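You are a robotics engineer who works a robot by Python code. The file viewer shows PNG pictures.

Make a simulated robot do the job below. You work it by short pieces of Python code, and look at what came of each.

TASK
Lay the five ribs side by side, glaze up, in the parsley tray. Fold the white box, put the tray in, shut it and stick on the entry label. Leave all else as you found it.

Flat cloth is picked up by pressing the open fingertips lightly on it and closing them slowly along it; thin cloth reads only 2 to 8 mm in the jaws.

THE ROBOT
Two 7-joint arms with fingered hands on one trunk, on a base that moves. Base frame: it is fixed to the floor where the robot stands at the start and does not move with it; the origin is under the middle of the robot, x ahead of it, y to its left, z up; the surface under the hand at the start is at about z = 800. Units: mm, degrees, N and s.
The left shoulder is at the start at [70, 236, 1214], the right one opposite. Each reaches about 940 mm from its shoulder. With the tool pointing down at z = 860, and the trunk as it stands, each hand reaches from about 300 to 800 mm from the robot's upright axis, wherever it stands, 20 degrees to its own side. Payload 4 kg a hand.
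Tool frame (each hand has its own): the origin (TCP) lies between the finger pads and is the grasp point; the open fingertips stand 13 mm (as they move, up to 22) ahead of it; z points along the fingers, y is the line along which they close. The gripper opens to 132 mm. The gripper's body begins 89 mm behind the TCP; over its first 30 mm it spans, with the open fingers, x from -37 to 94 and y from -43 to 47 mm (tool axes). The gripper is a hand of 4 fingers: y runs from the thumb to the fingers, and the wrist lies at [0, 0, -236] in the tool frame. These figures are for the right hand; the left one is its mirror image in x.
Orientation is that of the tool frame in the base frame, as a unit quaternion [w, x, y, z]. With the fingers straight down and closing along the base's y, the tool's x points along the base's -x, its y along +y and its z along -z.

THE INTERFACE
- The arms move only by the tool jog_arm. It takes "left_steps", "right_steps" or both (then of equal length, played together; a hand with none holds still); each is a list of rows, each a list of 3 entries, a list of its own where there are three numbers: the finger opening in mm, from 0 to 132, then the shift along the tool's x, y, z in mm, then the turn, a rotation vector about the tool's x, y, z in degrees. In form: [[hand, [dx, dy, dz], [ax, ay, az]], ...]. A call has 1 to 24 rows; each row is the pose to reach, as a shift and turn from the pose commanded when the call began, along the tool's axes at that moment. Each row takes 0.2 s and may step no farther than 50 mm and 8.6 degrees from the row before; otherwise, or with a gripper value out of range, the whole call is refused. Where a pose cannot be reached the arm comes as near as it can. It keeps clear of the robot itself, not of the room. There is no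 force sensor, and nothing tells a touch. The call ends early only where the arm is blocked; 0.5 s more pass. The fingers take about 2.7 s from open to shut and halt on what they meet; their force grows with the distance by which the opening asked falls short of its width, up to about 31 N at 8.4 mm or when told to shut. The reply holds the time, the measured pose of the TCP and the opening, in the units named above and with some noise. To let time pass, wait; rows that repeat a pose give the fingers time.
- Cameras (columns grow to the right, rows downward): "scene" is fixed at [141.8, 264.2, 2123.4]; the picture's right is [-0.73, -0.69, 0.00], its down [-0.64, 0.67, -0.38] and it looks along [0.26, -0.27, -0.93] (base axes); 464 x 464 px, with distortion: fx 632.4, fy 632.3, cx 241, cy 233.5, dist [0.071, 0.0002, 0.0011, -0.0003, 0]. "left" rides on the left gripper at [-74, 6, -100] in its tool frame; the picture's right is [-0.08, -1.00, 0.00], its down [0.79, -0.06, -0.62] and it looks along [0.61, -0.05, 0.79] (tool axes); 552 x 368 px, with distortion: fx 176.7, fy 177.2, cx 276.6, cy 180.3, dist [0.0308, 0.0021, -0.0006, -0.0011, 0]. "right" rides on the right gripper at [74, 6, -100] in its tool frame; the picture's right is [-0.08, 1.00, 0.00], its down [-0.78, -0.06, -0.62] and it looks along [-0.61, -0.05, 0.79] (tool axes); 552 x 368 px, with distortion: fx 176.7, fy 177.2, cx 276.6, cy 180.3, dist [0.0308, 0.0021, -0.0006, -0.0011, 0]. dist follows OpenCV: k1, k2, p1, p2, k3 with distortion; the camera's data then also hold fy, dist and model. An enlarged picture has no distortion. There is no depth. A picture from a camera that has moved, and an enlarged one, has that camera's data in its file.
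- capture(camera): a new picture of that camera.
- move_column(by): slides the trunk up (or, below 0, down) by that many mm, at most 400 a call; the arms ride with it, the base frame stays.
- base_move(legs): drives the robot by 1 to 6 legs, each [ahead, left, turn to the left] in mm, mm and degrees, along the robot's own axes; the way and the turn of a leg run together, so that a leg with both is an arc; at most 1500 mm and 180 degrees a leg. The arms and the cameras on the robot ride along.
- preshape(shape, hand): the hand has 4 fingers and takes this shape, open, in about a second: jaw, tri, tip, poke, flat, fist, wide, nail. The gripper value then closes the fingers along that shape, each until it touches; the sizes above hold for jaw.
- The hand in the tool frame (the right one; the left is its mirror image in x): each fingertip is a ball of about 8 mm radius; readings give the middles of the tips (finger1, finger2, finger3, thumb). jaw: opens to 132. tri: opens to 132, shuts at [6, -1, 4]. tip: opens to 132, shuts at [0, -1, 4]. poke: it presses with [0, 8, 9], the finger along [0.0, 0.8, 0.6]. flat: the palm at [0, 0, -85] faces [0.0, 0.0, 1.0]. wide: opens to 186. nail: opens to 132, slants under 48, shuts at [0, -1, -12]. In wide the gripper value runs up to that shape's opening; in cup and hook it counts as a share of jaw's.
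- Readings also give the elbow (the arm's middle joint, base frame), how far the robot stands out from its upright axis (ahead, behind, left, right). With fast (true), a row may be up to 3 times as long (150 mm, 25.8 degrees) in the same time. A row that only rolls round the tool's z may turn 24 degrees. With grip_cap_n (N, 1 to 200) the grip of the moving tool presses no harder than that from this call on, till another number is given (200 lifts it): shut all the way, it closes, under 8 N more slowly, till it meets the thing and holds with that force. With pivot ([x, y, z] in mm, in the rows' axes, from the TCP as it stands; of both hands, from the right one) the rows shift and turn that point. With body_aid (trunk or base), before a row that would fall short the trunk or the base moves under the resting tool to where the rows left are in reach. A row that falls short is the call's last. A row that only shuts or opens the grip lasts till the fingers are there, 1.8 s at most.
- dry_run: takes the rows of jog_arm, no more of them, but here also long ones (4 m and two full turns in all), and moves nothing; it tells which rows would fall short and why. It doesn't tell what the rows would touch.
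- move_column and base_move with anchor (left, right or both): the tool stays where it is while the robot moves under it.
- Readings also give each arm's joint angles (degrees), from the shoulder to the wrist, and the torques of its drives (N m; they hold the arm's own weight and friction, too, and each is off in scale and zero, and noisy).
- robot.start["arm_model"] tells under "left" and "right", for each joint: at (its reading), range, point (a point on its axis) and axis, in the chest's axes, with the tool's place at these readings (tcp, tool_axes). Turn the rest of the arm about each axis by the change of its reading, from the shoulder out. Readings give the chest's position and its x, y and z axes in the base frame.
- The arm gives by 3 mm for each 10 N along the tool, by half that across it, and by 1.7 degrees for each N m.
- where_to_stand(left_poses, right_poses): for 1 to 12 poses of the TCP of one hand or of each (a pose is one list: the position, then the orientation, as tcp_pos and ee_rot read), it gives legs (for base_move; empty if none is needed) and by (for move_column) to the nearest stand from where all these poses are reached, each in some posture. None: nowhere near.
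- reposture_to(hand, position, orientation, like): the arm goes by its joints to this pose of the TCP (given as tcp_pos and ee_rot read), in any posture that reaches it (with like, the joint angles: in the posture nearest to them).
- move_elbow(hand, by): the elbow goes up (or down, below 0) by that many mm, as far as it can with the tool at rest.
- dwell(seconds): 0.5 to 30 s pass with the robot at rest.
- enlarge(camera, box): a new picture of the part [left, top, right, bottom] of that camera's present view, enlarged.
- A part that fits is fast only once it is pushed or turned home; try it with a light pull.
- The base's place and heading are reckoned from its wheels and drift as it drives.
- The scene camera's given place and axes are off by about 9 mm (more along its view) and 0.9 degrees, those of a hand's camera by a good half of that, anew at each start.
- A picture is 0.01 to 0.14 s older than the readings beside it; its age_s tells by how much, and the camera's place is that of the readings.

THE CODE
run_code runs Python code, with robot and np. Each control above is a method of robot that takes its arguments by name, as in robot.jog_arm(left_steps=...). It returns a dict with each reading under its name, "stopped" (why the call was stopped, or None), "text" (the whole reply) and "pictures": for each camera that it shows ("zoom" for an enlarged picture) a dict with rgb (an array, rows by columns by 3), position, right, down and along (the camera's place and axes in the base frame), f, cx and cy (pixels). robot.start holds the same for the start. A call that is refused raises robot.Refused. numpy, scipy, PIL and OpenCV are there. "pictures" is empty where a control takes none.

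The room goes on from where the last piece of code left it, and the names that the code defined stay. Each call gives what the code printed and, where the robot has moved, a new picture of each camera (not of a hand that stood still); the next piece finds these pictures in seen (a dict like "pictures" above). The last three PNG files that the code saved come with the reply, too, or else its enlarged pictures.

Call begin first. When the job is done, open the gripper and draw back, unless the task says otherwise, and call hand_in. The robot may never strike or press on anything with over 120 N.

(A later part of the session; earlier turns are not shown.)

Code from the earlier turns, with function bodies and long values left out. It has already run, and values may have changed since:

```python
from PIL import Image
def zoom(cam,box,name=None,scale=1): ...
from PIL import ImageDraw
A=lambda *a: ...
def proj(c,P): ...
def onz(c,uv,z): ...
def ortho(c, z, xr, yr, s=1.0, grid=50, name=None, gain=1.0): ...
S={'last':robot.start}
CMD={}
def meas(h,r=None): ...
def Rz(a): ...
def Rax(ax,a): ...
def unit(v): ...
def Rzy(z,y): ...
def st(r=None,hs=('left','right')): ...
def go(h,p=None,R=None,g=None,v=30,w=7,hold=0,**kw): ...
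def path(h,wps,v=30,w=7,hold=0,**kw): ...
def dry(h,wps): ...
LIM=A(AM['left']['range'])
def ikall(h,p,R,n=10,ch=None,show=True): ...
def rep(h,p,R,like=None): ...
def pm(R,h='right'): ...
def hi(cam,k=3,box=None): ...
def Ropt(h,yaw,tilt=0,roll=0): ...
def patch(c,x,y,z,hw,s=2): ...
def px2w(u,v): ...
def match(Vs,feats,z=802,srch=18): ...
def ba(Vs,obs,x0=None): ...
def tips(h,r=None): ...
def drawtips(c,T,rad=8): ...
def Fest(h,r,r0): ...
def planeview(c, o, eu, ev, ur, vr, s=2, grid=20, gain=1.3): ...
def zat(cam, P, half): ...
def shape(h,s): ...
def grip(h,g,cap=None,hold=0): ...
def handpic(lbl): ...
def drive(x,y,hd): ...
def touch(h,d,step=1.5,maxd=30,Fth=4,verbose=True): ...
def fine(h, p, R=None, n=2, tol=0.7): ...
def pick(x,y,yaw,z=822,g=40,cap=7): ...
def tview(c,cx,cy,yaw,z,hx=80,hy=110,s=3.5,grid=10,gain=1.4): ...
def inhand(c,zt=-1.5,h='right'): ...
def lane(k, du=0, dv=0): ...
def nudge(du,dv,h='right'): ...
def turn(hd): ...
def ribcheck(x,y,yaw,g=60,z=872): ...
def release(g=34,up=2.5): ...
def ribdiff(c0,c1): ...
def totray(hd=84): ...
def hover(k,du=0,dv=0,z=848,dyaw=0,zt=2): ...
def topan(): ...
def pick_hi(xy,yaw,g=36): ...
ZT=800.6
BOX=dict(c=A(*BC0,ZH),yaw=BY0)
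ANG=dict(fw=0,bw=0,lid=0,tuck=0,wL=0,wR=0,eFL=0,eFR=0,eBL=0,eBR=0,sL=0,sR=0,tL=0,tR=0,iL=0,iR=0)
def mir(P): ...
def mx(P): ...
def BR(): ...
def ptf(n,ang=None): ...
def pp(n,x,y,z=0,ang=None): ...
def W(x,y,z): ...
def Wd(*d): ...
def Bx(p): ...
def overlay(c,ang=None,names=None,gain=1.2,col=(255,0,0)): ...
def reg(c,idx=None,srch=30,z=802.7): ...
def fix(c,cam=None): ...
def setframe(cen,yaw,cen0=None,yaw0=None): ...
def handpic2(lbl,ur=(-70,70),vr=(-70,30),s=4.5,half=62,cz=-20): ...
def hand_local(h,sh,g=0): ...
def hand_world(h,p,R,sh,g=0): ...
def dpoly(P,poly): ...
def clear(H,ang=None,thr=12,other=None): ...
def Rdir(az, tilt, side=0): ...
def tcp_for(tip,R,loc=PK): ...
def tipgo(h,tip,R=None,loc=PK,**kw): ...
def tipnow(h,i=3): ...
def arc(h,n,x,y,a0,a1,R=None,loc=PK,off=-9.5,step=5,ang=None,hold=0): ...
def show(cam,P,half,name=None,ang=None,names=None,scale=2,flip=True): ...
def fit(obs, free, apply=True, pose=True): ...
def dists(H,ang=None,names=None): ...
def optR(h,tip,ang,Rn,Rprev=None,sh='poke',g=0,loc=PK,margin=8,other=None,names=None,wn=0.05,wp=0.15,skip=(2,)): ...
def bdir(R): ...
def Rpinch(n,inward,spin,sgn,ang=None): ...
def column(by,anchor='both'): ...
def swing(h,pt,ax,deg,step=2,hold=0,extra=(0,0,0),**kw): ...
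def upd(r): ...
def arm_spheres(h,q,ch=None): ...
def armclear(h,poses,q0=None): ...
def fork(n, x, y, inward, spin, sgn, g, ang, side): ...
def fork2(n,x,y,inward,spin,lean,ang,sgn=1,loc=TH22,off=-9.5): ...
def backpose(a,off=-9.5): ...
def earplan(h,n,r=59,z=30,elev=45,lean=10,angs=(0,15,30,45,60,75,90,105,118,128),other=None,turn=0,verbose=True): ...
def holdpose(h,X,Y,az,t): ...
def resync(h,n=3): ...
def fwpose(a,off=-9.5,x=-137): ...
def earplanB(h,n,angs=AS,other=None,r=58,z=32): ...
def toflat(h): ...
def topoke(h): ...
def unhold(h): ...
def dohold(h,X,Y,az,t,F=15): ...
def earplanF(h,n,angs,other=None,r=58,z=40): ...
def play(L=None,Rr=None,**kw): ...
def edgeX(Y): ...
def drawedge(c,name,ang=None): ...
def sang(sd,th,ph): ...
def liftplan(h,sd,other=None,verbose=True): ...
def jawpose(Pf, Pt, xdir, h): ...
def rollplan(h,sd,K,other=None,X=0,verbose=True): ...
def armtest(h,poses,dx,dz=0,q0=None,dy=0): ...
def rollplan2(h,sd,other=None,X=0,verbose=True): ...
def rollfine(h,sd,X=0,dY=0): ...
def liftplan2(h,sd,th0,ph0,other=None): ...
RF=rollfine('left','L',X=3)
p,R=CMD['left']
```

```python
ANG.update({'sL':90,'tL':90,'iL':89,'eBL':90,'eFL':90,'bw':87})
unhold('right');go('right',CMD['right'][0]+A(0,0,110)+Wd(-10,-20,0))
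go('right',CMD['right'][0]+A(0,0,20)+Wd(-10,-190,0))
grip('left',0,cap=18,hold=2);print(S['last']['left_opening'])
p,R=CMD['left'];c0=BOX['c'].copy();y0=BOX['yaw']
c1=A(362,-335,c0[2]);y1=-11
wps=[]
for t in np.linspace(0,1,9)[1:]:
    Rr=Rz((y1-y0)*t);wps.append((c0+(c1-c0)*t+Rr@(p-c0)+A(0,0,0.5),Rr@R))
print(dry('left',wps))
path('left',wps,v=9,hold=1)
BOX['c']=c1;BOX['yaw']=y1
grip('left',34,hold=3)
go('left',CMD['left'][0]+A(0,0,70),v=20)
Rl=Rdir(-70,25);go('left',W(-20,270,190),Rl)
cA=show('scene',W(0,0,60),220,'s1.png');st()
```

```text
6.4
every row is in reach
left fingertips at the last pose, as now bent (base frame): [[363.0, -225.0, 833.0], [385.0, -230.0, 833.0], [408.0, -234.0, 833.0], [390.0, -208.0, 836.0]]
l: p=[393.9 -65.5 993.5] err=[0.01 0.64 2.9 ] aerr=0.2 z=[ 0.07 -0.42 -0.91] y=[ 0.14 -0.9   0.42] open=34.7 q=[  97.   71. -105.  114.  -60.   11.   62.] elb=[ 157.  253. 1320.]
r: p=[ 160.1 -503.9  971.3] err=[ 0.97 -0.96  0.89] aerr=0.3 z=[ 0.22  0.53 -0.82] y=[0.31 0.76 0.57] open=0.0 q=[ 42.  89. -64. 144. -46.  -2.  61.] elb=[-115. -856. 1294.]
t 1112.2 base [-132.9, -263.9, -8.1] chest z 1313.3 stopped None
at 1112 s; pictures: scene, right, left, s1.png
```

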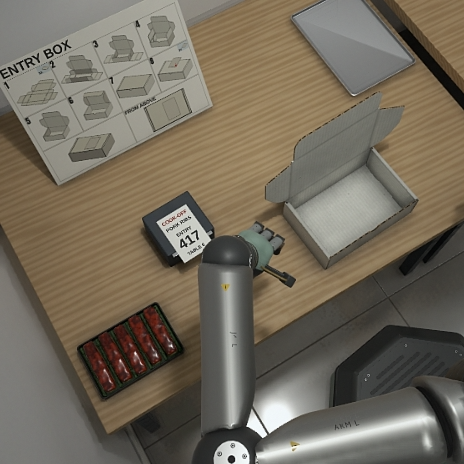

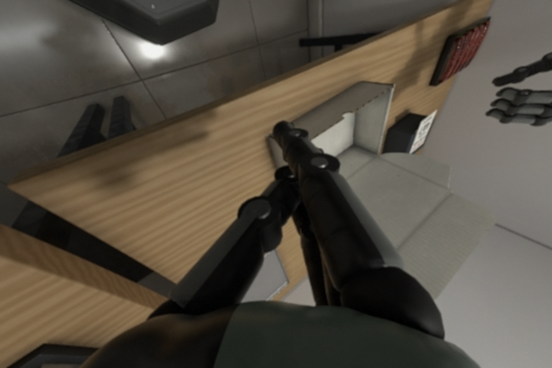

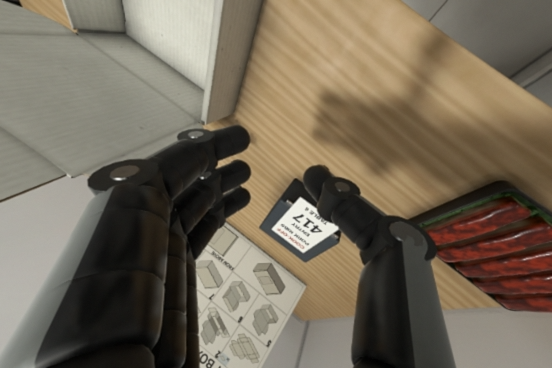

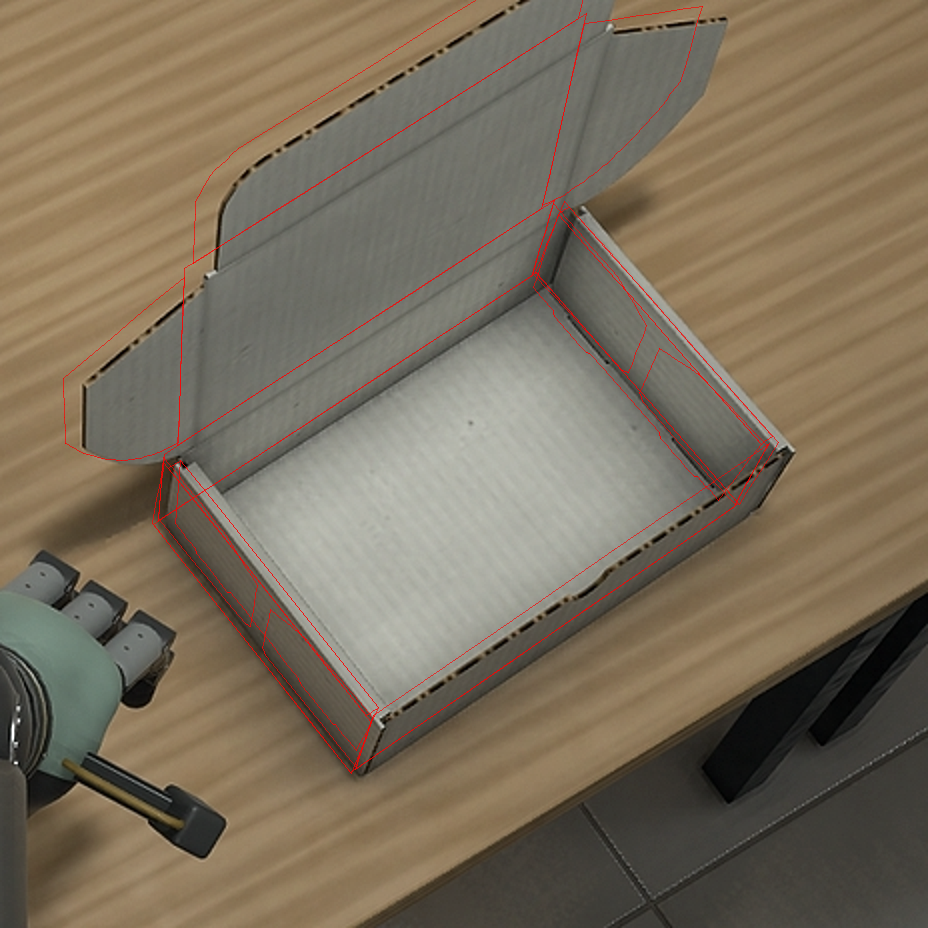

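```python
fit([(cA,'sR',(-79,-193.5),(795,450)),(cA,'sR',(79,-193.5),(583,208)),(cA,'sL',(-79,193.5),(379,728)),(cA,'sL',(79,193.5),(175,467)),(cA,'base',(-78.5,121.5),(362,775)),(cA,'base',(78.5,121.5),(165,527)),(cA,'base',(-78.5,-121.5),(758,514)),(cA,'lid',(302,-110.5),(611,29)),(cA,'lid',(302,110.5),(208,277)),(cA,'wR',(273.5,-173.5),(726,19)),(cA,'wL',(273.5,173.5),(85,386)),(cA,'wL',(217,173.5),(84,448)),(cA,'bw',(150,-118.5),(570,205)),(cA,'fw',(-149.5,118.5),(385,722))],['bw','fw','lid','wL','wR','sL','sR'],pose=True)
cT=show('scene',A(479,223,815),130,names=[])
ortho(cT,822,(380,580),(100,350),s=4,grid=20,name='s1.png',gain=1.5)
Rt=Rz(-14.5)@Rzy(A(0,0,-1),A(1,0,0))
print(Rt)
pl=A(479,223,0)+Rz(-14.5)@A(0,-150,0)+A(0,0,940)
print(dry('left',[(pl,Rt)]));print(clear(hand_world('left',pl,Rt,'jaw',132),thr=30))
```

```text
box [ 355.13 -337.45] -11.75 {'bw': np.float64(85.7), 'fw': np.float64(91.1), 'lid': np.float64(1.0), 'wL': np.float64(0.3), 'wR': np.float64(12.1), 'sL': np.float64(88.6), 'sR': np.float64(89.2)} res [0.6 0.5 0.8 0.4 1.2 1.  2.4 1.2 0.7 0.3 0.3 0.4 0.3 0.3]
[[ 0.25  0.97  0.  ]
 [ 0.97 -0.25  0.  ]
 [ 0.    0.   -1.  ]]
every row is in reach
left fingertips at the last pose, as now bent (base frame): [[460.0, 48.0, 938.0], [466.0, 71.0, 938.0], [472.0, 93.0, 938.0], [416.0, 84.0, 940.0]]
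at 1112 s; pictures: scene, s1.png
```

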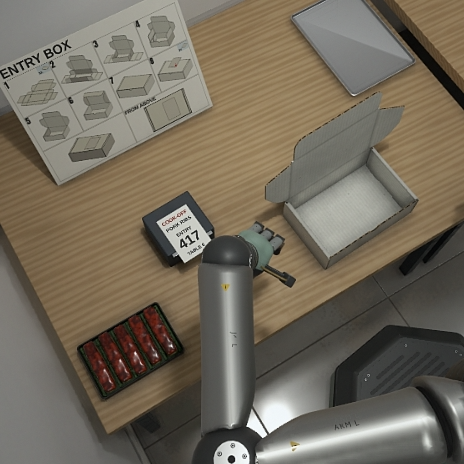

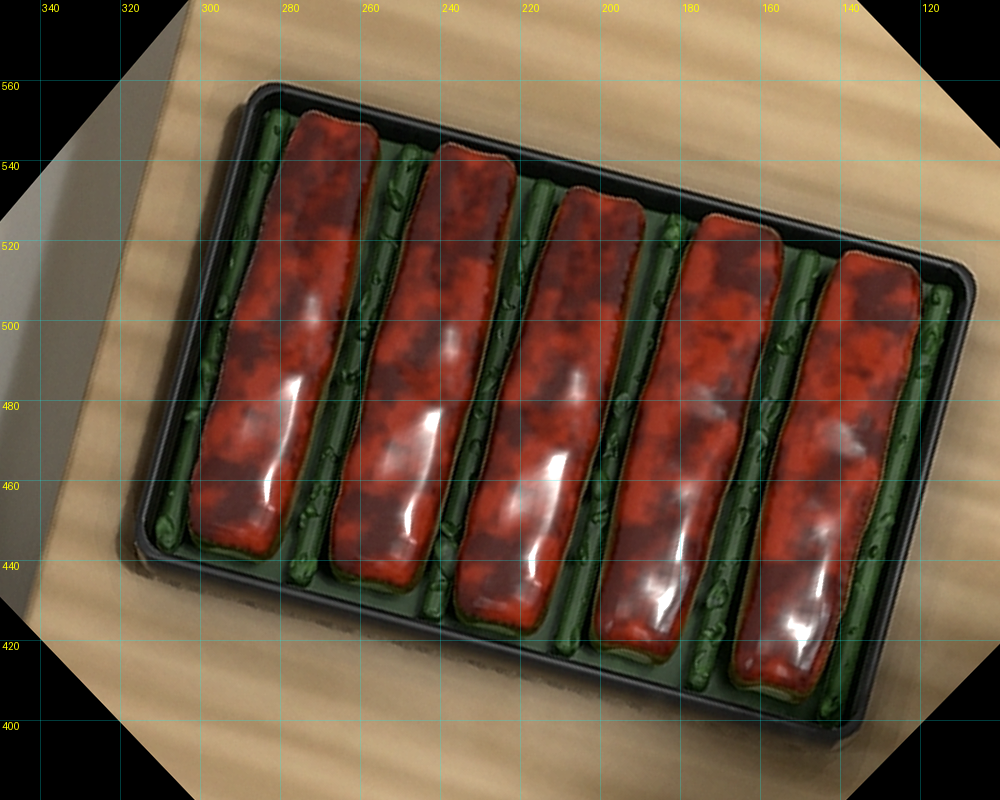

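```python
TC=A(477.7,211.2,0);TY=-14.0
def TW(x,y,z): return TC+Rz(TY)@A(x,y,0)+A(0,0,ZT+z)
Rt=Rz(TY)@Rzy(A(0,0,-1),A(1,0,0))
Rv=Rax(Rz(TY)@A(1,0,0),40)@Rt
print(Rv[:,2]);pl=TW(-70,-135,62)
print(clear(hand_world('left',pl,Rv,'jaw',34),thr=30));print(armtest('left',[(TW(-70,-135,150),Rt),(pl,Rv)],0));print(dry('left',[(TW(-70,-135,150),Rt),(pl,Rv)]))
```

```text
[ 0.16  0.62 -0.77]

maxerr 0 minmargin 0@1 skewer 735 zmin 1043 elbow 102..105 qend [  91.   36. -134.  102.  -84.  -26.  158.]
every row is in reach
left fingertips at the last pose, as now bent (base frame): [[398.0, 77.0, 847.0], [402.0, 94.0, 862.0], [407.0, 111.0, 877.0], [352.0, 105.0, 863.0]]
at 1112 s; pictures: scene
```

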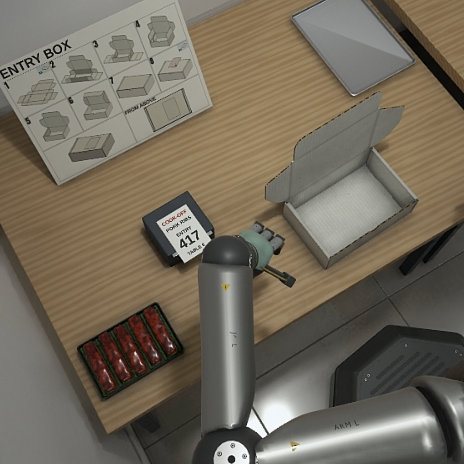

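```python
print(LIM)
for sg in (1,-1):
    Rt=Rz(TY)@Rzy(A(0,0,-1),A(sg,0,0));Rb=Rz(BOX['yaw'])@Rzy(A(0,0,-1),A(sg,0,0))
    print('sg',sg)
    ikall('left',TW(0,0,17),Rt,n=10);print('--');ikall('left',W(0,0,19),Rb,n=10)
```

```text
[[ -66.  170.]
 [ -23.  147.]
 [-147.  147.]
 [   2.  144.]
 [ -84.   84.]
 [-115.  115.]
 [-172.  172.]]
sg 1
left [  75.   55. -103.   53.  -64.    8.   85.] margin 20 elbow [ 219.  193. 1248.]
left [ 27.  18.  24.  65.  25. -98. -61.] margin 17 elbow [ 162.   52. 1038.]
left [ 93.  20. 144.  62.  39.  26. 171.] margin 1 elbow [ 307.   49. 1307.]
--
left [  78.    7. -107.   79.  -70.   -8.  159.] margin 13 elbow [ 307.  -78. 1233.]
left [  18.   -5.  -37.   87.   25. -106.    9.] margin 9 elbow [  91. -109.  994.]
sg -1
left [  76.   55. -105.   54.  -63.    9.  -94.] margin 21 elbow [ 220.  193. 1251.]
left [ 81.  13. 118.  53.  64.   8.  14.] margin 20 elbow [ 308.   16. 1249.]
left [ 30.  19.  20.  60.  46. -98. 102.] margin 17 elbow [ 176.   53. 1048.]
--
left [  83.    5. -115.   81.  -64.   -3.  -17.] margin 20 elbow [ 311.  -89. 1259.]
left [  25.   -3.  -49.   82.   59. -110.  166.] margin 5 elbow [ 127. -105. 1009.]
at 1112 s; pictures: none, as the robot has not moved
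```

```python
Rt=Rz(TY)@Rzy(A(0,0,-1),A(-1,0,0))
print(dry('left',[(TW(-30,-130,170),Rt),(TW(0,0,90),Rt),(TW(0,0,17),Rt)]))
grip('left',132,cap=200)
go('left',TW(-30,-130,170),Rt,w=8);go('left',TW(0,0,80),Rt,hold=2);st()
def trayover(c,name,z=21.4,gain=1.5,cen=None,yaw=None):
    cen=TC if cen is None else cen;yaw=TY if yaw is None else yaw
    I=Image.fromarray(np.clip(np.asarray(c['rgb'])*gain,0,255).astype(np.uint8));D=ImageDraw.Draw(I)
    for zz,col in ((z,(255,255,0)),(z-21.4,(0,255,255))):
        P=[cen*A(1,1,0)+Rz(yaw)@A(x,y,0)+A(0,0,ZT+zz) for x,y in [(-60.5,-92),(60.5,-92),(60.5,92),(-60.5,92),(-60.5,-92)]]
        Q=np.vstack([np.linspace(a,b,12) for a,b in zip(P[:-1],P[1:])]);D.line([tuple(a) for a in proj(c,Q)],fill=col,width=1)
    I.save(name)
c7=show('left',TW(0,0,20),125,names=[]);trayover(c7,'l.png')
print(((tips('left')-TC-A(0,0,ZT))@Rz(TY)))
```

```text
every row is in reach
left fingertips at the last pose, as now bent (base frame): [[459.0, 239.0, 816.0], [454.0, 217.0, 816.0], [448.0, 194.0, 816.0], [504.0, 204.0, 818.0]]
l: p=[477.7 211.1 883.9] err=[ 0.  -0.1  3.3] aerr=0.2 z=[ 0.  0. -1.] y=[-0.97  0.24  0.  ] open=131.3 q=[  94.   59. -123.   66.  -63.   14.  -86.] elb=[ 215.  212. 1314.]
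r: p=[ 160.1 -503.8  971.2] err=[ 0.97 -0.86  0.79] aerr=0.3 z=[ 0.22  0.53 -0.82] y=[0.31 0.76 0.57] open=0.0 q=[ 42.  89. -64. 143. -45.  -3.  60.] elb=[-112. -856. 1299.]
t 1120.2 base [-132.9, -263.9, -8.1] chest z 1317.9 stopped None
[[-74.39  23.58  78.49]
 [-74.58  -0.32  78.43]
 [-74.26 -23.42  77.86]
 [ 75.92   0.15  80.17]]
at 1120 s; pictures: scene, left, l.png
```

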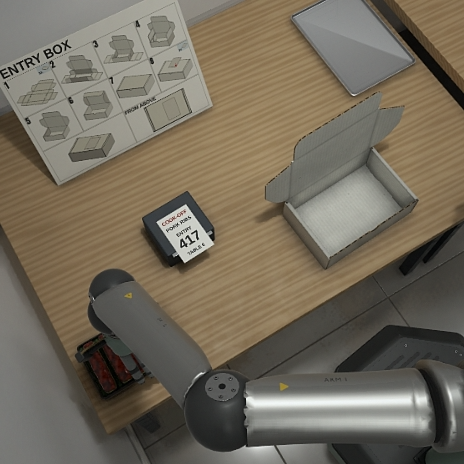

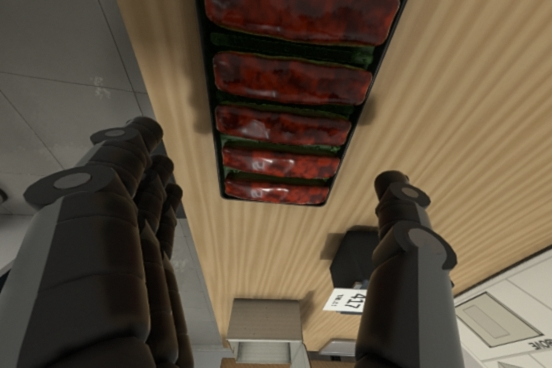

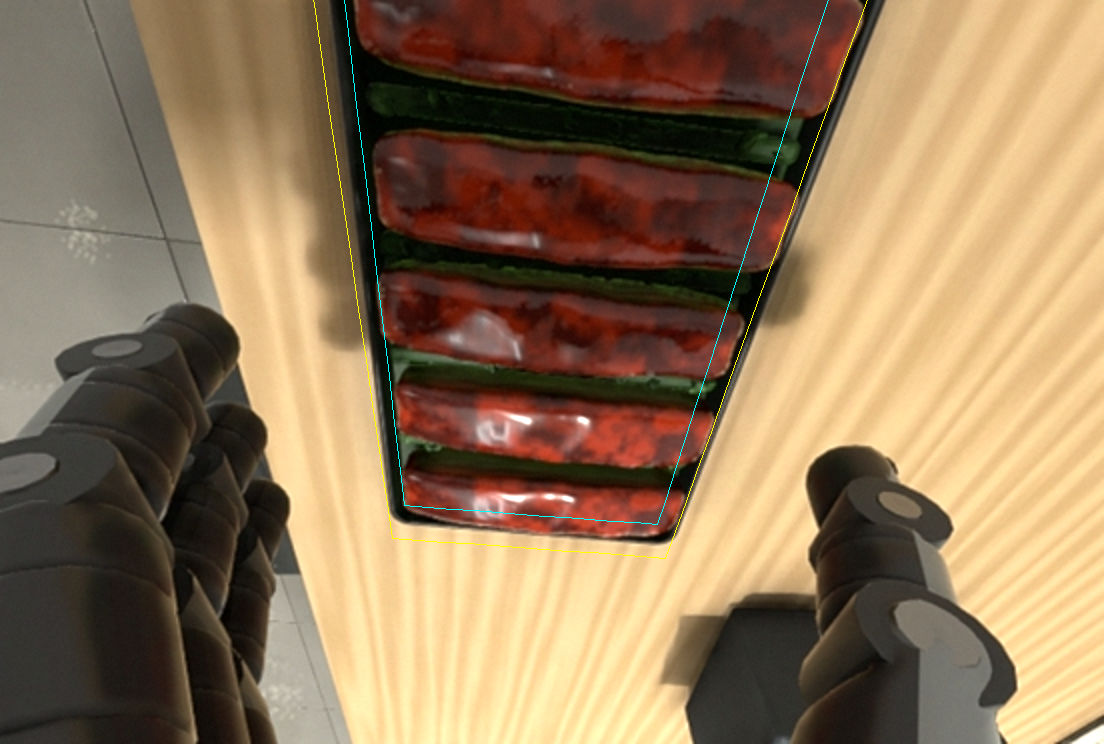

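```python
def Tx(p): return (A(p)-TC-A(0,0,ZT))@Rz(TY)
for z in (820,822):
    print(z,[Tx(onz(c7,uv,z)).round(1)[:2].tolist() for uv in [(329,2),(355,250),(388,500),(420,526),(650,544),(684,515),(790,245),(884,2)]])
cz=fix(zoom('left',[200,130,350,230]),'left');trayover(cz,'l.png',gain=1.8)
```

```text
820 [[-57.8, 77.3], [-59.8, 25.2], [-60.9, -71.5], [-48.7, -85.2], [52.2, -85.9], [62.5, -67.4], [64.6, 37.9], [65.3, 88.0]]
822 [[-57.1, 77.1], [-59.1, 25.7], [-60.1, -69.7], [-48.1, -83.2], [51.4, -83.9], [61.5, -65.6], [63.6, 38.3], [64.3, 87.7]]
at 1120 s; pictures: l.png
```

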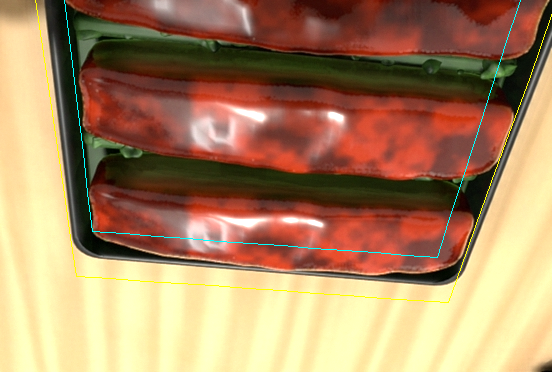

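```python
TC=TC+Rz(TY)@A(2,5,0);TY=-15.0
Rt=Rz(TY)@Rzy(A(0,0,-1),A(-1,0,0))
off=Rz(TY)@A(-0.7,0,0)
go('left',TW(0,0,40)+off-A(0,0,3),Rt,v=15,hold=2);print(Tx(tips('left')))
c7=show('left',TW(0,0,20),125,names=[]);trayover(c7,'l1.png')
```

```text
[[-74.63  22.19  35.65]
 [-74.74  -1.71  35.62]
 [-74.36 -24.81  35.09]
 [ 75.76  -0.77  37.18]]
at 1122 s; pictures: scene, left, l1.png
```

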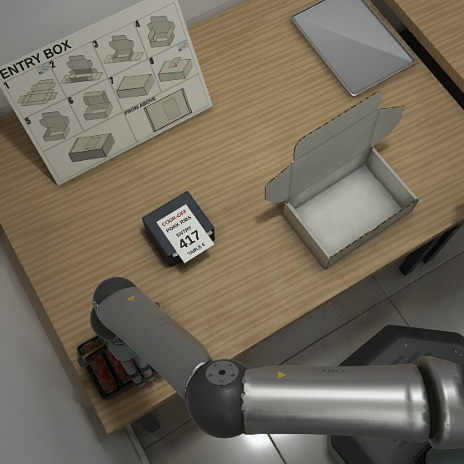

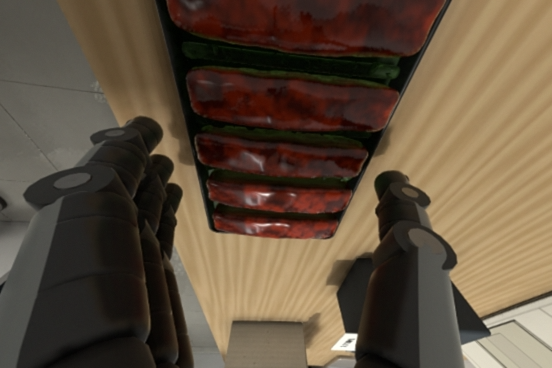

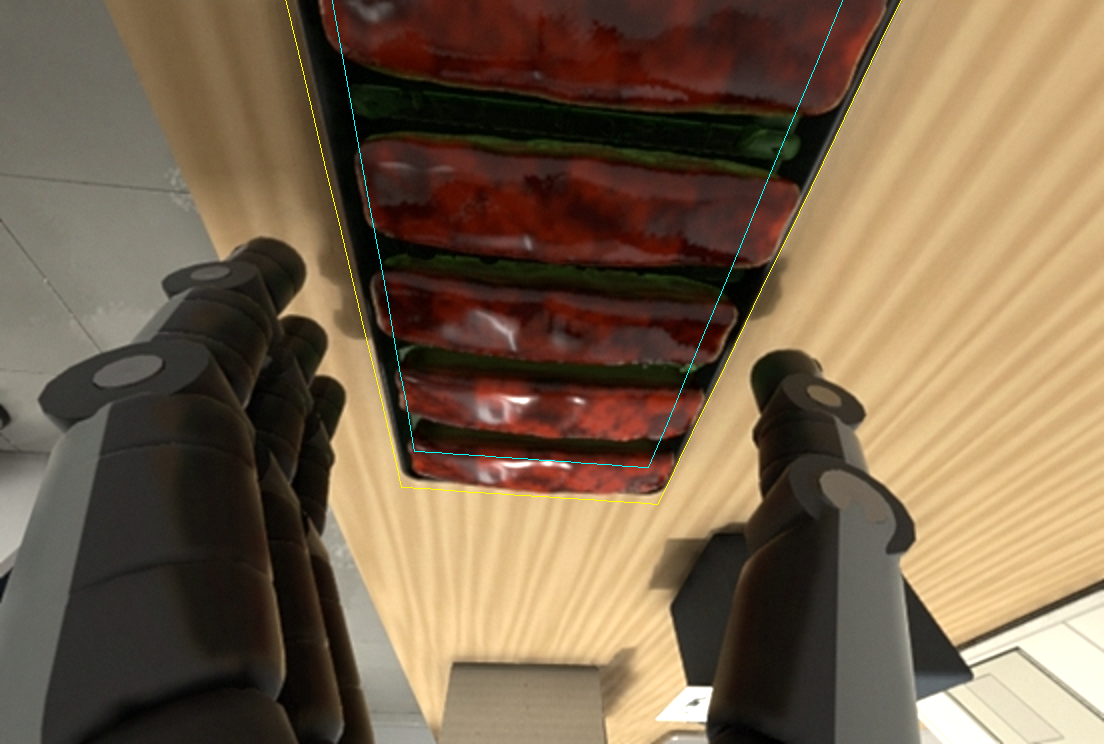

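```python
print([Tx(onz(c7,uv,828)).round(1)[:2].tolist() for uv in [(600,40),(575,205),(555,325),(548,412),(540,475)]])
go('left',TW(0,2,14.5)+off,Rt,v=8,hold=2);print(Tx(tips('left')));st()
```

```text
[[2.3, 70.1], [1.7, 39.5], [0.5, 5.3], [1.9, -31.0], [2.1, -67.7]]
[[-73.87  23.64  13.29]
 [-73.98  -0.26  13.23]
 [-73.6  -23.35  12.66]
 [ 77.52   0.89  14.57]]
l: p=[481.5 215.6 818.7] err=[ 0.81 -2.08  3.6 ] aerr=0.3 z=[ 0.  0. -1.] y=[-0.97  0.26  0.  ] open=131.8 q=[  84.   54. -123.   57.  -55.   16.  -88.] elb=[ 229.  192. 1276.]
r: p=[ 160.3 -504.   971. ] err=[ 1.17 -1.06  0.59] aerr=0.1 z=[ 0.22  0.53 -0.82] y=[0.32 0.76 0.57] open=0.0 q=[ 42.  89. -64. 143. -45.  -3.  60.] elb=[-112. -856. 1299.]
t 1123.1 base [-132.9, -263.9, -8.2] chest z 1317.9 stopped None
at 1123 s; pictures: scene, left
```

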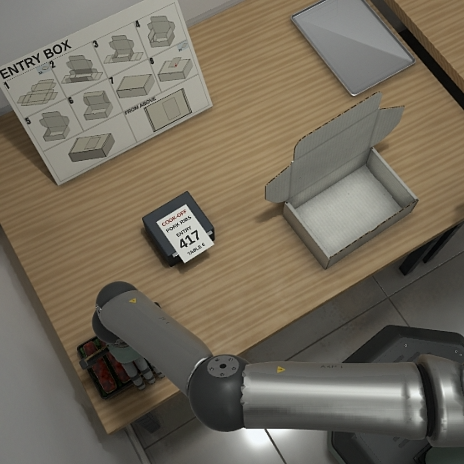

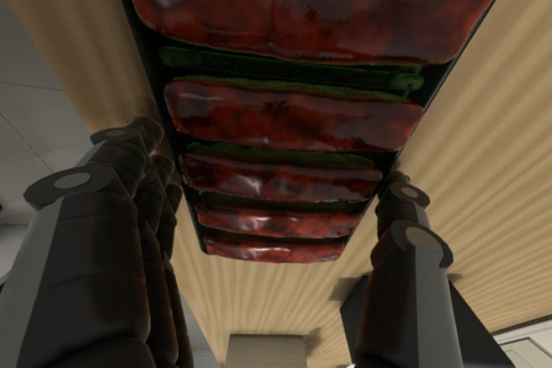

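```python
go('left',CMD['left'][0]+Rz(TY)@A(-1,3.5,-0.5),v=3,hold=1)
r0=grip('left',100,cap=16,hold=3);print(r0['left_opening'],Tx(tips('left')))
cg0=show('left',TW(0,0,20),125,names=[])
r1=go('left',CMD['left'][0]+A(0,0,25),v=5,hold=2);print(r1['left_opening'],Tx(tips('left')),Fest('left',r1,r0));st()
cg1=show('left',TW(0,0,45),125,names=[])
Image.fromarray(np.clip(cg0['rgb']*1.6,0,255).astype(np.uint8)).save('l0.png');Image.fromarray(np.clip(cg1['rgb']*1.6,0,255).astype(np.uint8)).save('l1.png')
c8=show('right',TW(0,0,40),120,'r.png',names=[])
```

```text
123.1 [[-66.75  26.54  12.29]
 [-66.67   5.04  12.52]
 [-65.79 -17.56  11.96]
 [ 72.93   5.14  13.37]]
123.1 [[-69.    27.18  38.12]
 [-68.92   5.68  38.33]
 [-68.04 -16.91  37.74]
 [ 70.68   5.78  38.96]] [-3.32  0.67 -3.48]
l: p=[480.  221.7 843.9] err=[-0.63  0.38  4.3 ] aerr=0.3 z=[-0.  0. -1.] y=[-0.97  0.26  0.  ] open=123.1 q=[  87.   56. -123.   59.  -58.   16.  -88.] elb=[ 225.  199. 1290.]
r: p=[ 160.5 -503.5  971.2] err=[ 1.37 -0.56  0.79] aerr=0.1 z=[ 0.22  0.53 -0.82] y=[0.32 0.76 0.57] open=0.0 q=[ 42.  89. -64. 143. -45.  -3.  60.] elb=[-112. -856. 1299.]
t 1127.2 base [-132.9, -263.9, -8.1] chest z 1318.3 stopped None
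at 1127 s; pictures: scene, left, l0.png, l1.png, r.png
```

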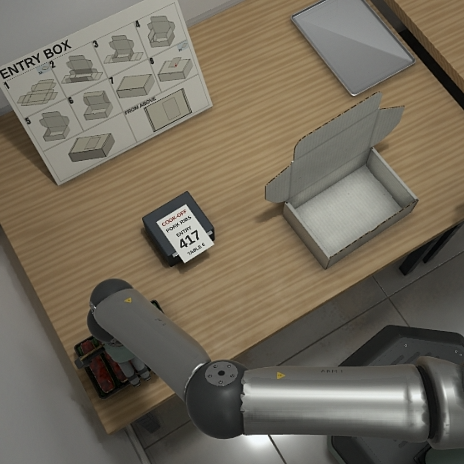

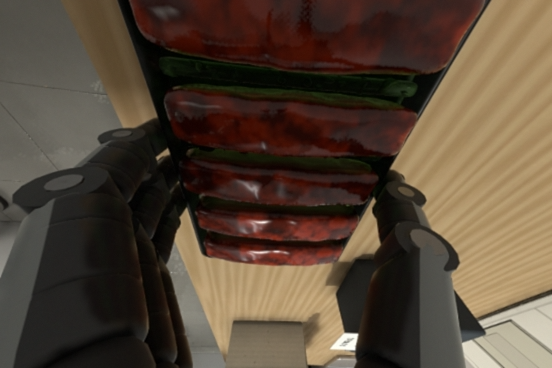

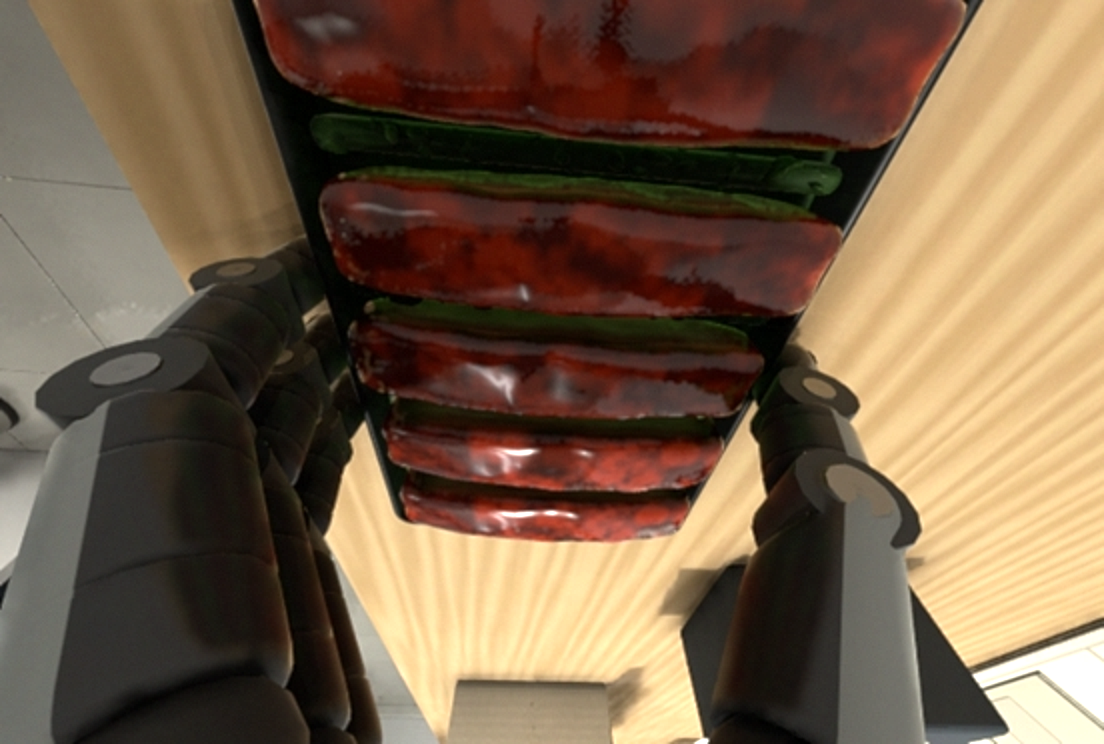

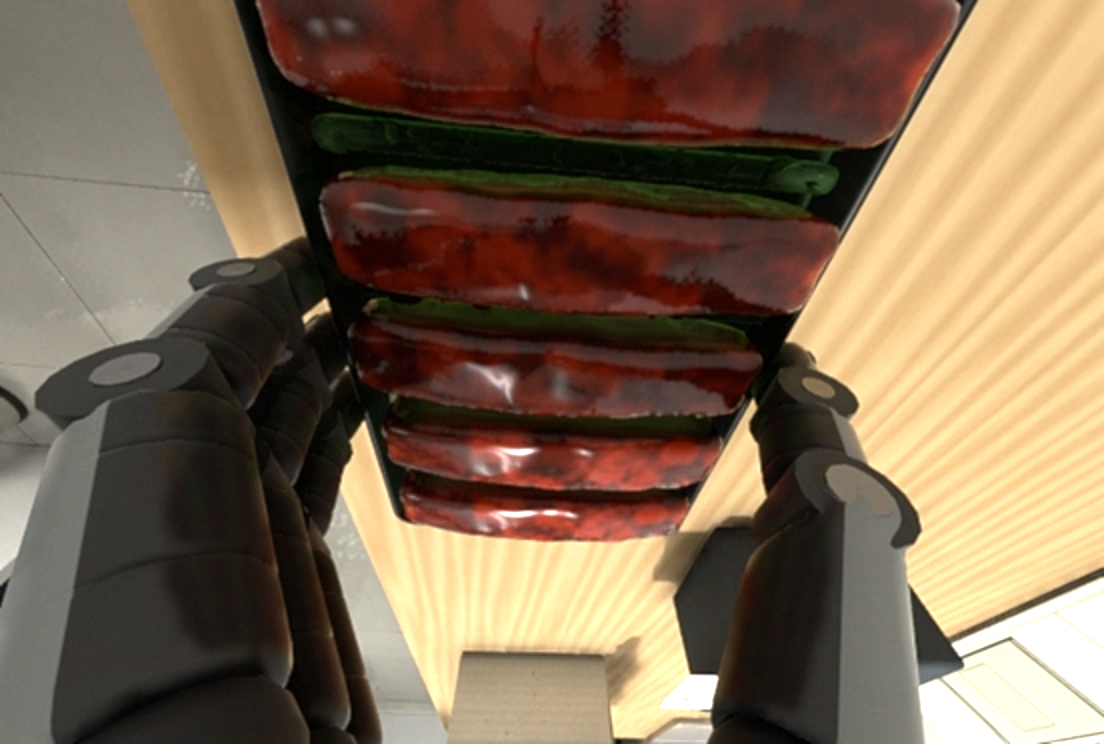

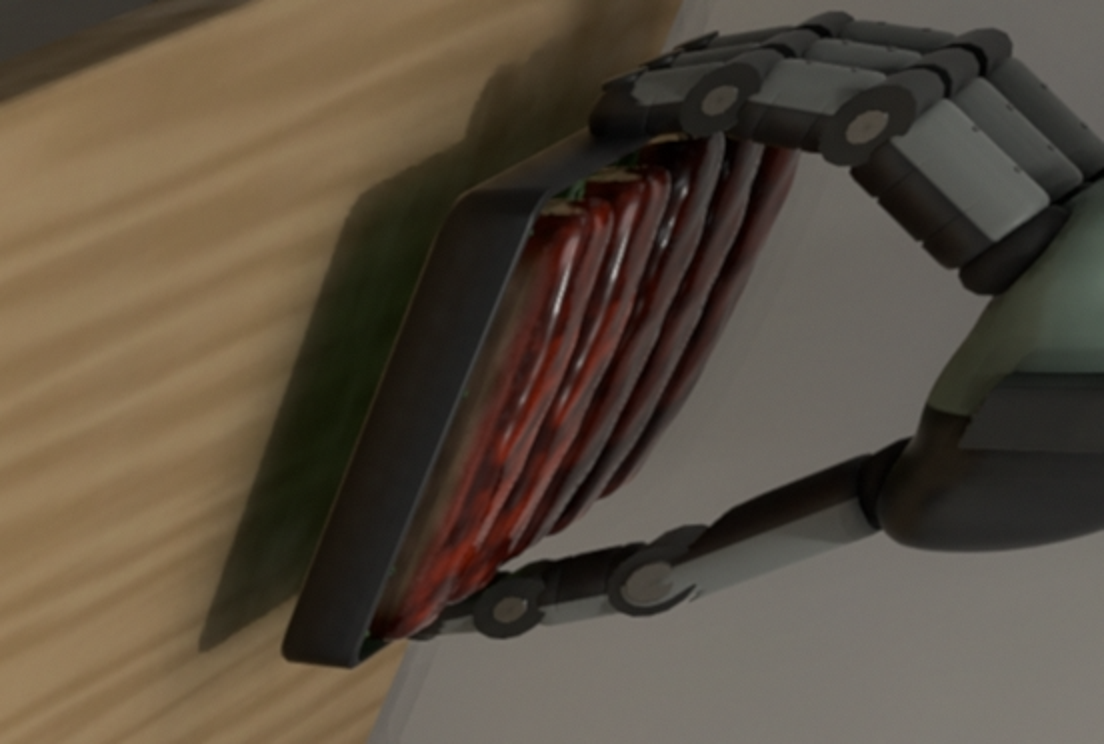

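```python
Rb=Rz(BOX['yaw'])@Rzy(A(0,0,-1),A(-1,0,0))
wps=[(CMD['left'][0]+A(0,0,95),Rt),(W(-25,330,135),Rb),(W(-20,0,135),Rb)]
print(dry('left',wps+[(W(2,0,19),Rb)]))
Rr=Rdir(90,50);pr=W(-5,-215,120);print(clear(hand_world('right',pr,Rr,'jaw',100),thr=30),armclear('right',[(pr,Rr)]))
shape('right','jaw');grip('right',110,cap=200)
go('right',pr+A(0,0,40),Rr);go('right',pr,Rr)
path('left',wps[:1],v=12,grip_cap_n=16);path('left',wps[1:],v=16,hold=2)
st();print(Bx(tips('left')))
c7=show('left',W(0,0,70),150,'l.png',names=['fw','bw','tR','lid'])
c8=show('right',W(0,0,90),130,'r.png',names=['fw','bw','tR','tL','lid'])
cA=show('scene',W(0,0,60),200,'s1.png',names=['fw','bw','tR','tL','lid'])
```

```text
every row is in reach
left fingertips at the last pose, as now bent (base frame): [[297.0, -302.0, 816.0], [292.0, -325.0, 816.0], [288.0, -347.0, 815.0], [429.0, -353.0, 817.0]]
 ['q=[ 49.  67. -69.  99. -50.  26.  32.] e=0 m=34 skewer=34 table2=162 box/table=194']
l: p=[ 335.  -335.   936.7] err=[-0.55 -1.62  1.1 ] aerr=0.4 z=[-0.  0. -1.] y=[-0.98  0.21  0.  ] open=124.9 q=[  96.    9. -110.   97.  -71.    3.   -6.] elb=[ 316.  -67. 1345.]
r: p=[ 307.6 -548.8  921.4] err=[ 1.15 -1.87  0.8 ] aerr=0.2 z=[ 0.16  0.75 -0.64] y=[0.13 0.63 0.77] open=110.0 q=[ 46.  67. -65.  99. -51.  25.  31.] elb=[ -19. -833. 1218.]
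t 1144.7 base [-132.9, -263.9, -8.1] chest z 1320.9 stopped None
[[-86.86  21.73 130.2 ]
 [-86.24  -1.87 130.11]
 [-86.   -23.88 130.72]
 [ 52.87  -2.11 131.56]]
at 1145 s; pictures: scene, right, left, l.png, r.png, s1.png
```

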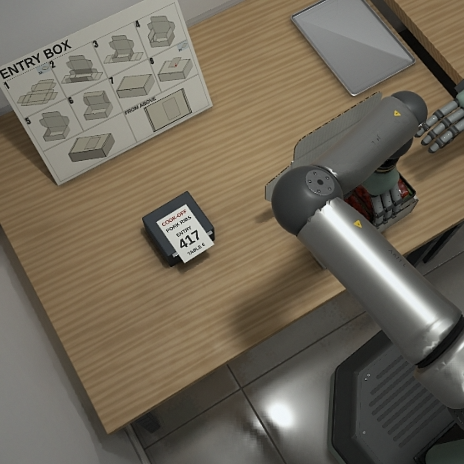

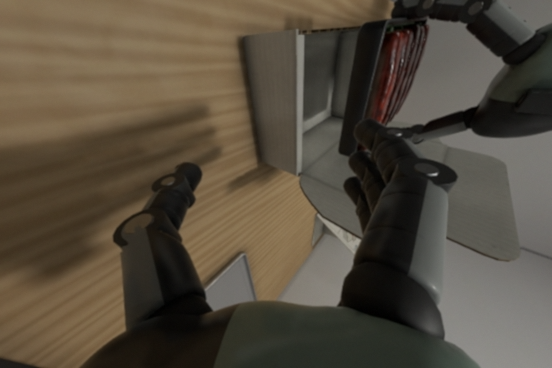

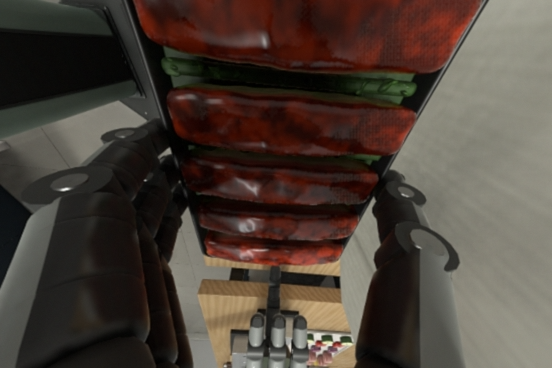

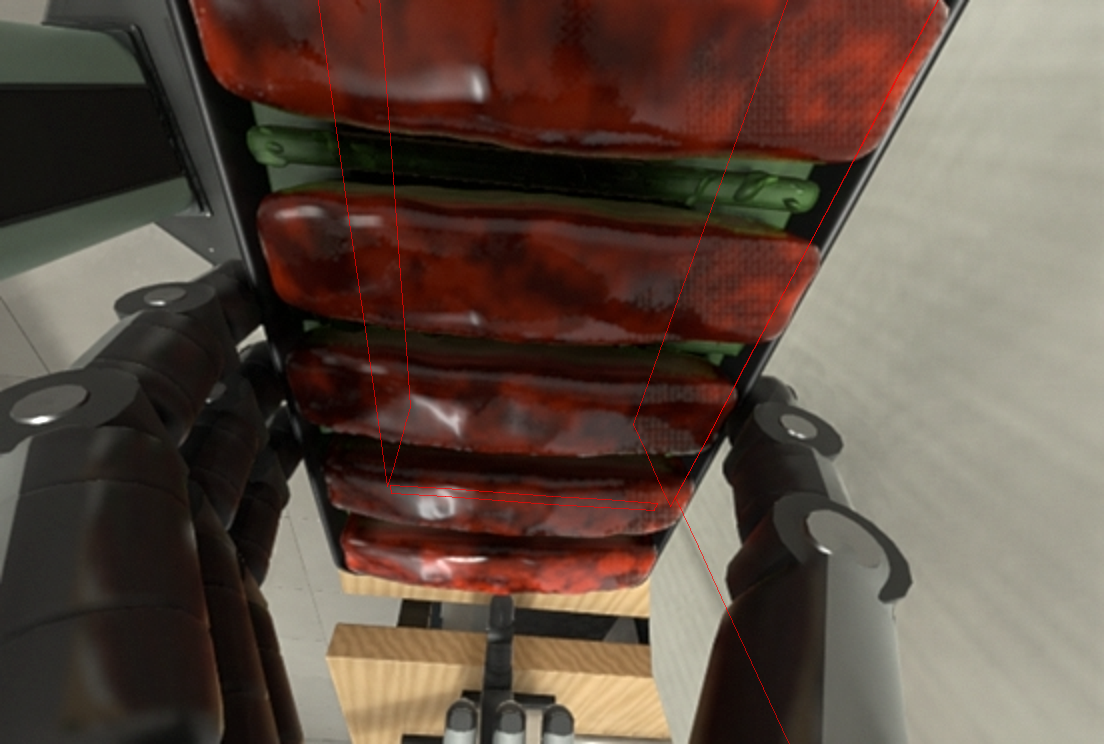

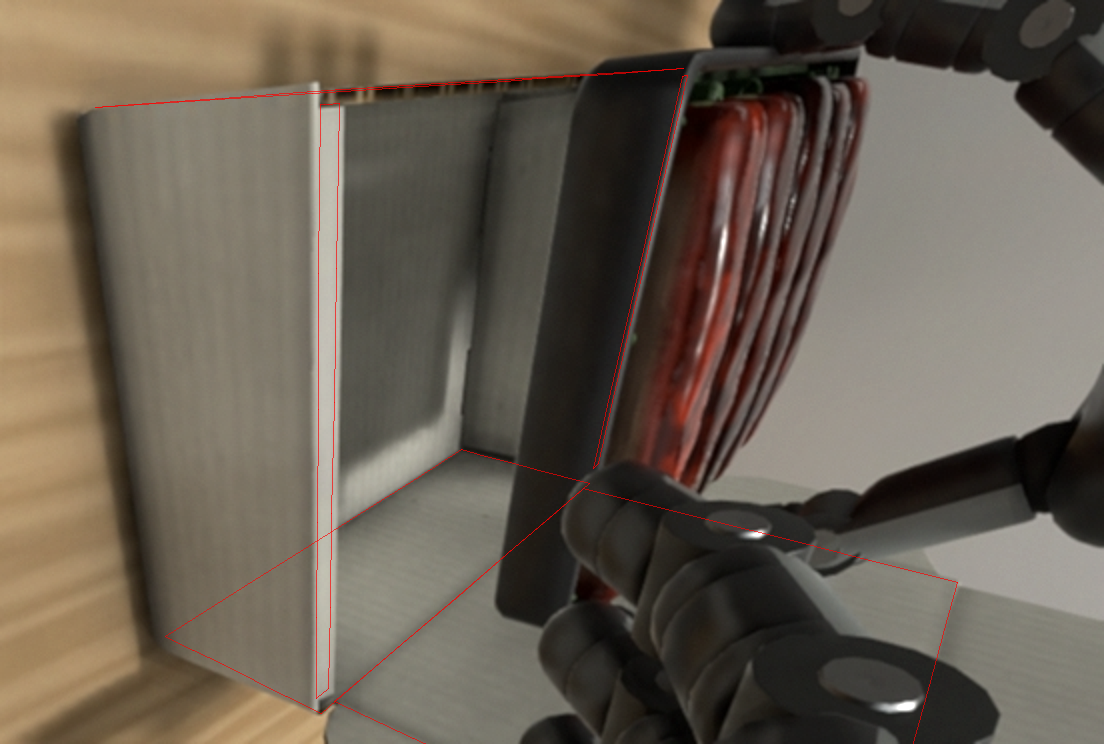

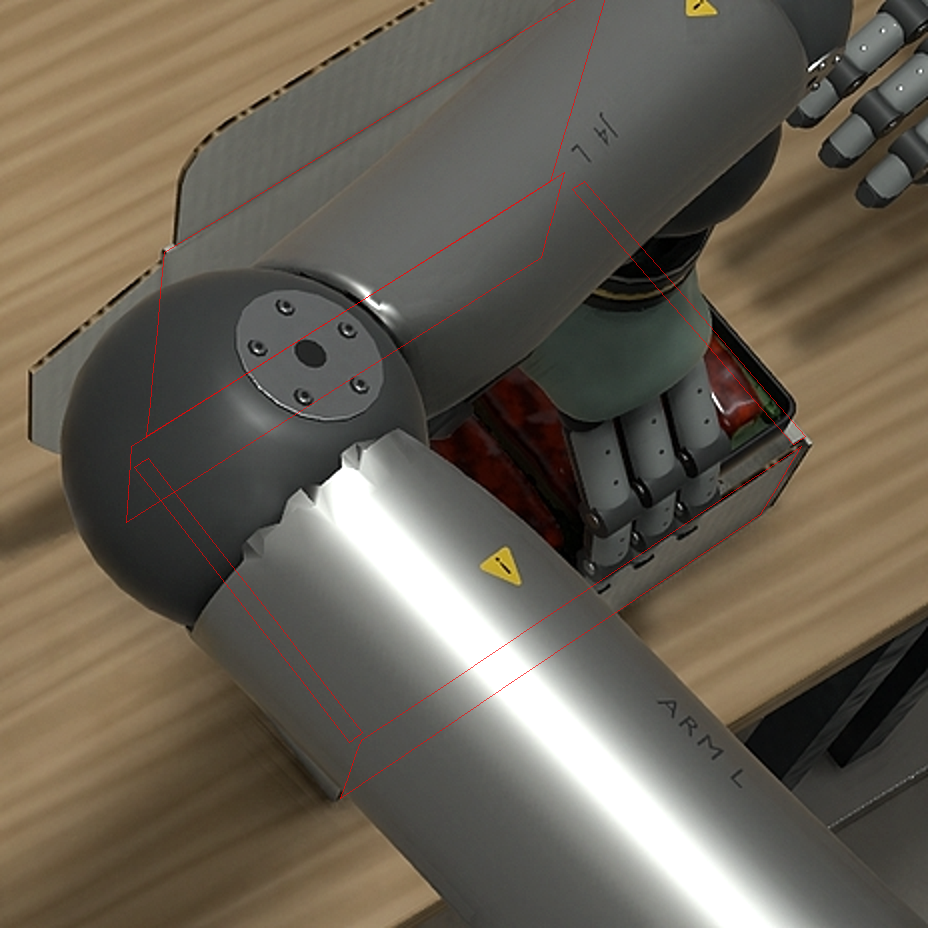

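```python
go('left',W(-2,2,115),Rb,v=8);go('left',W(0,2,88),Rb,v=6,hold=2)
print(Bx(tips('left')))
c8=show('right',W(-70,0,78),45,'r1.png',names=['fw'])
c9=show('right',W(0,-60,70),110,'r2.png',names=['fw','bw'])
cA=show('scene',W(-60,-40,70),90,'s1.png',names=['fw','tR'])
```

```text
[[-66.4   23.53  83.  ]
 [-65.78  -0.07  82.91]
 [-65.54 -22.07  83.52]
 [ 73.33  -0.31  84.36]]
at 1147 s; pictures: scene, left, r1.png, r2.png, s1.png
```

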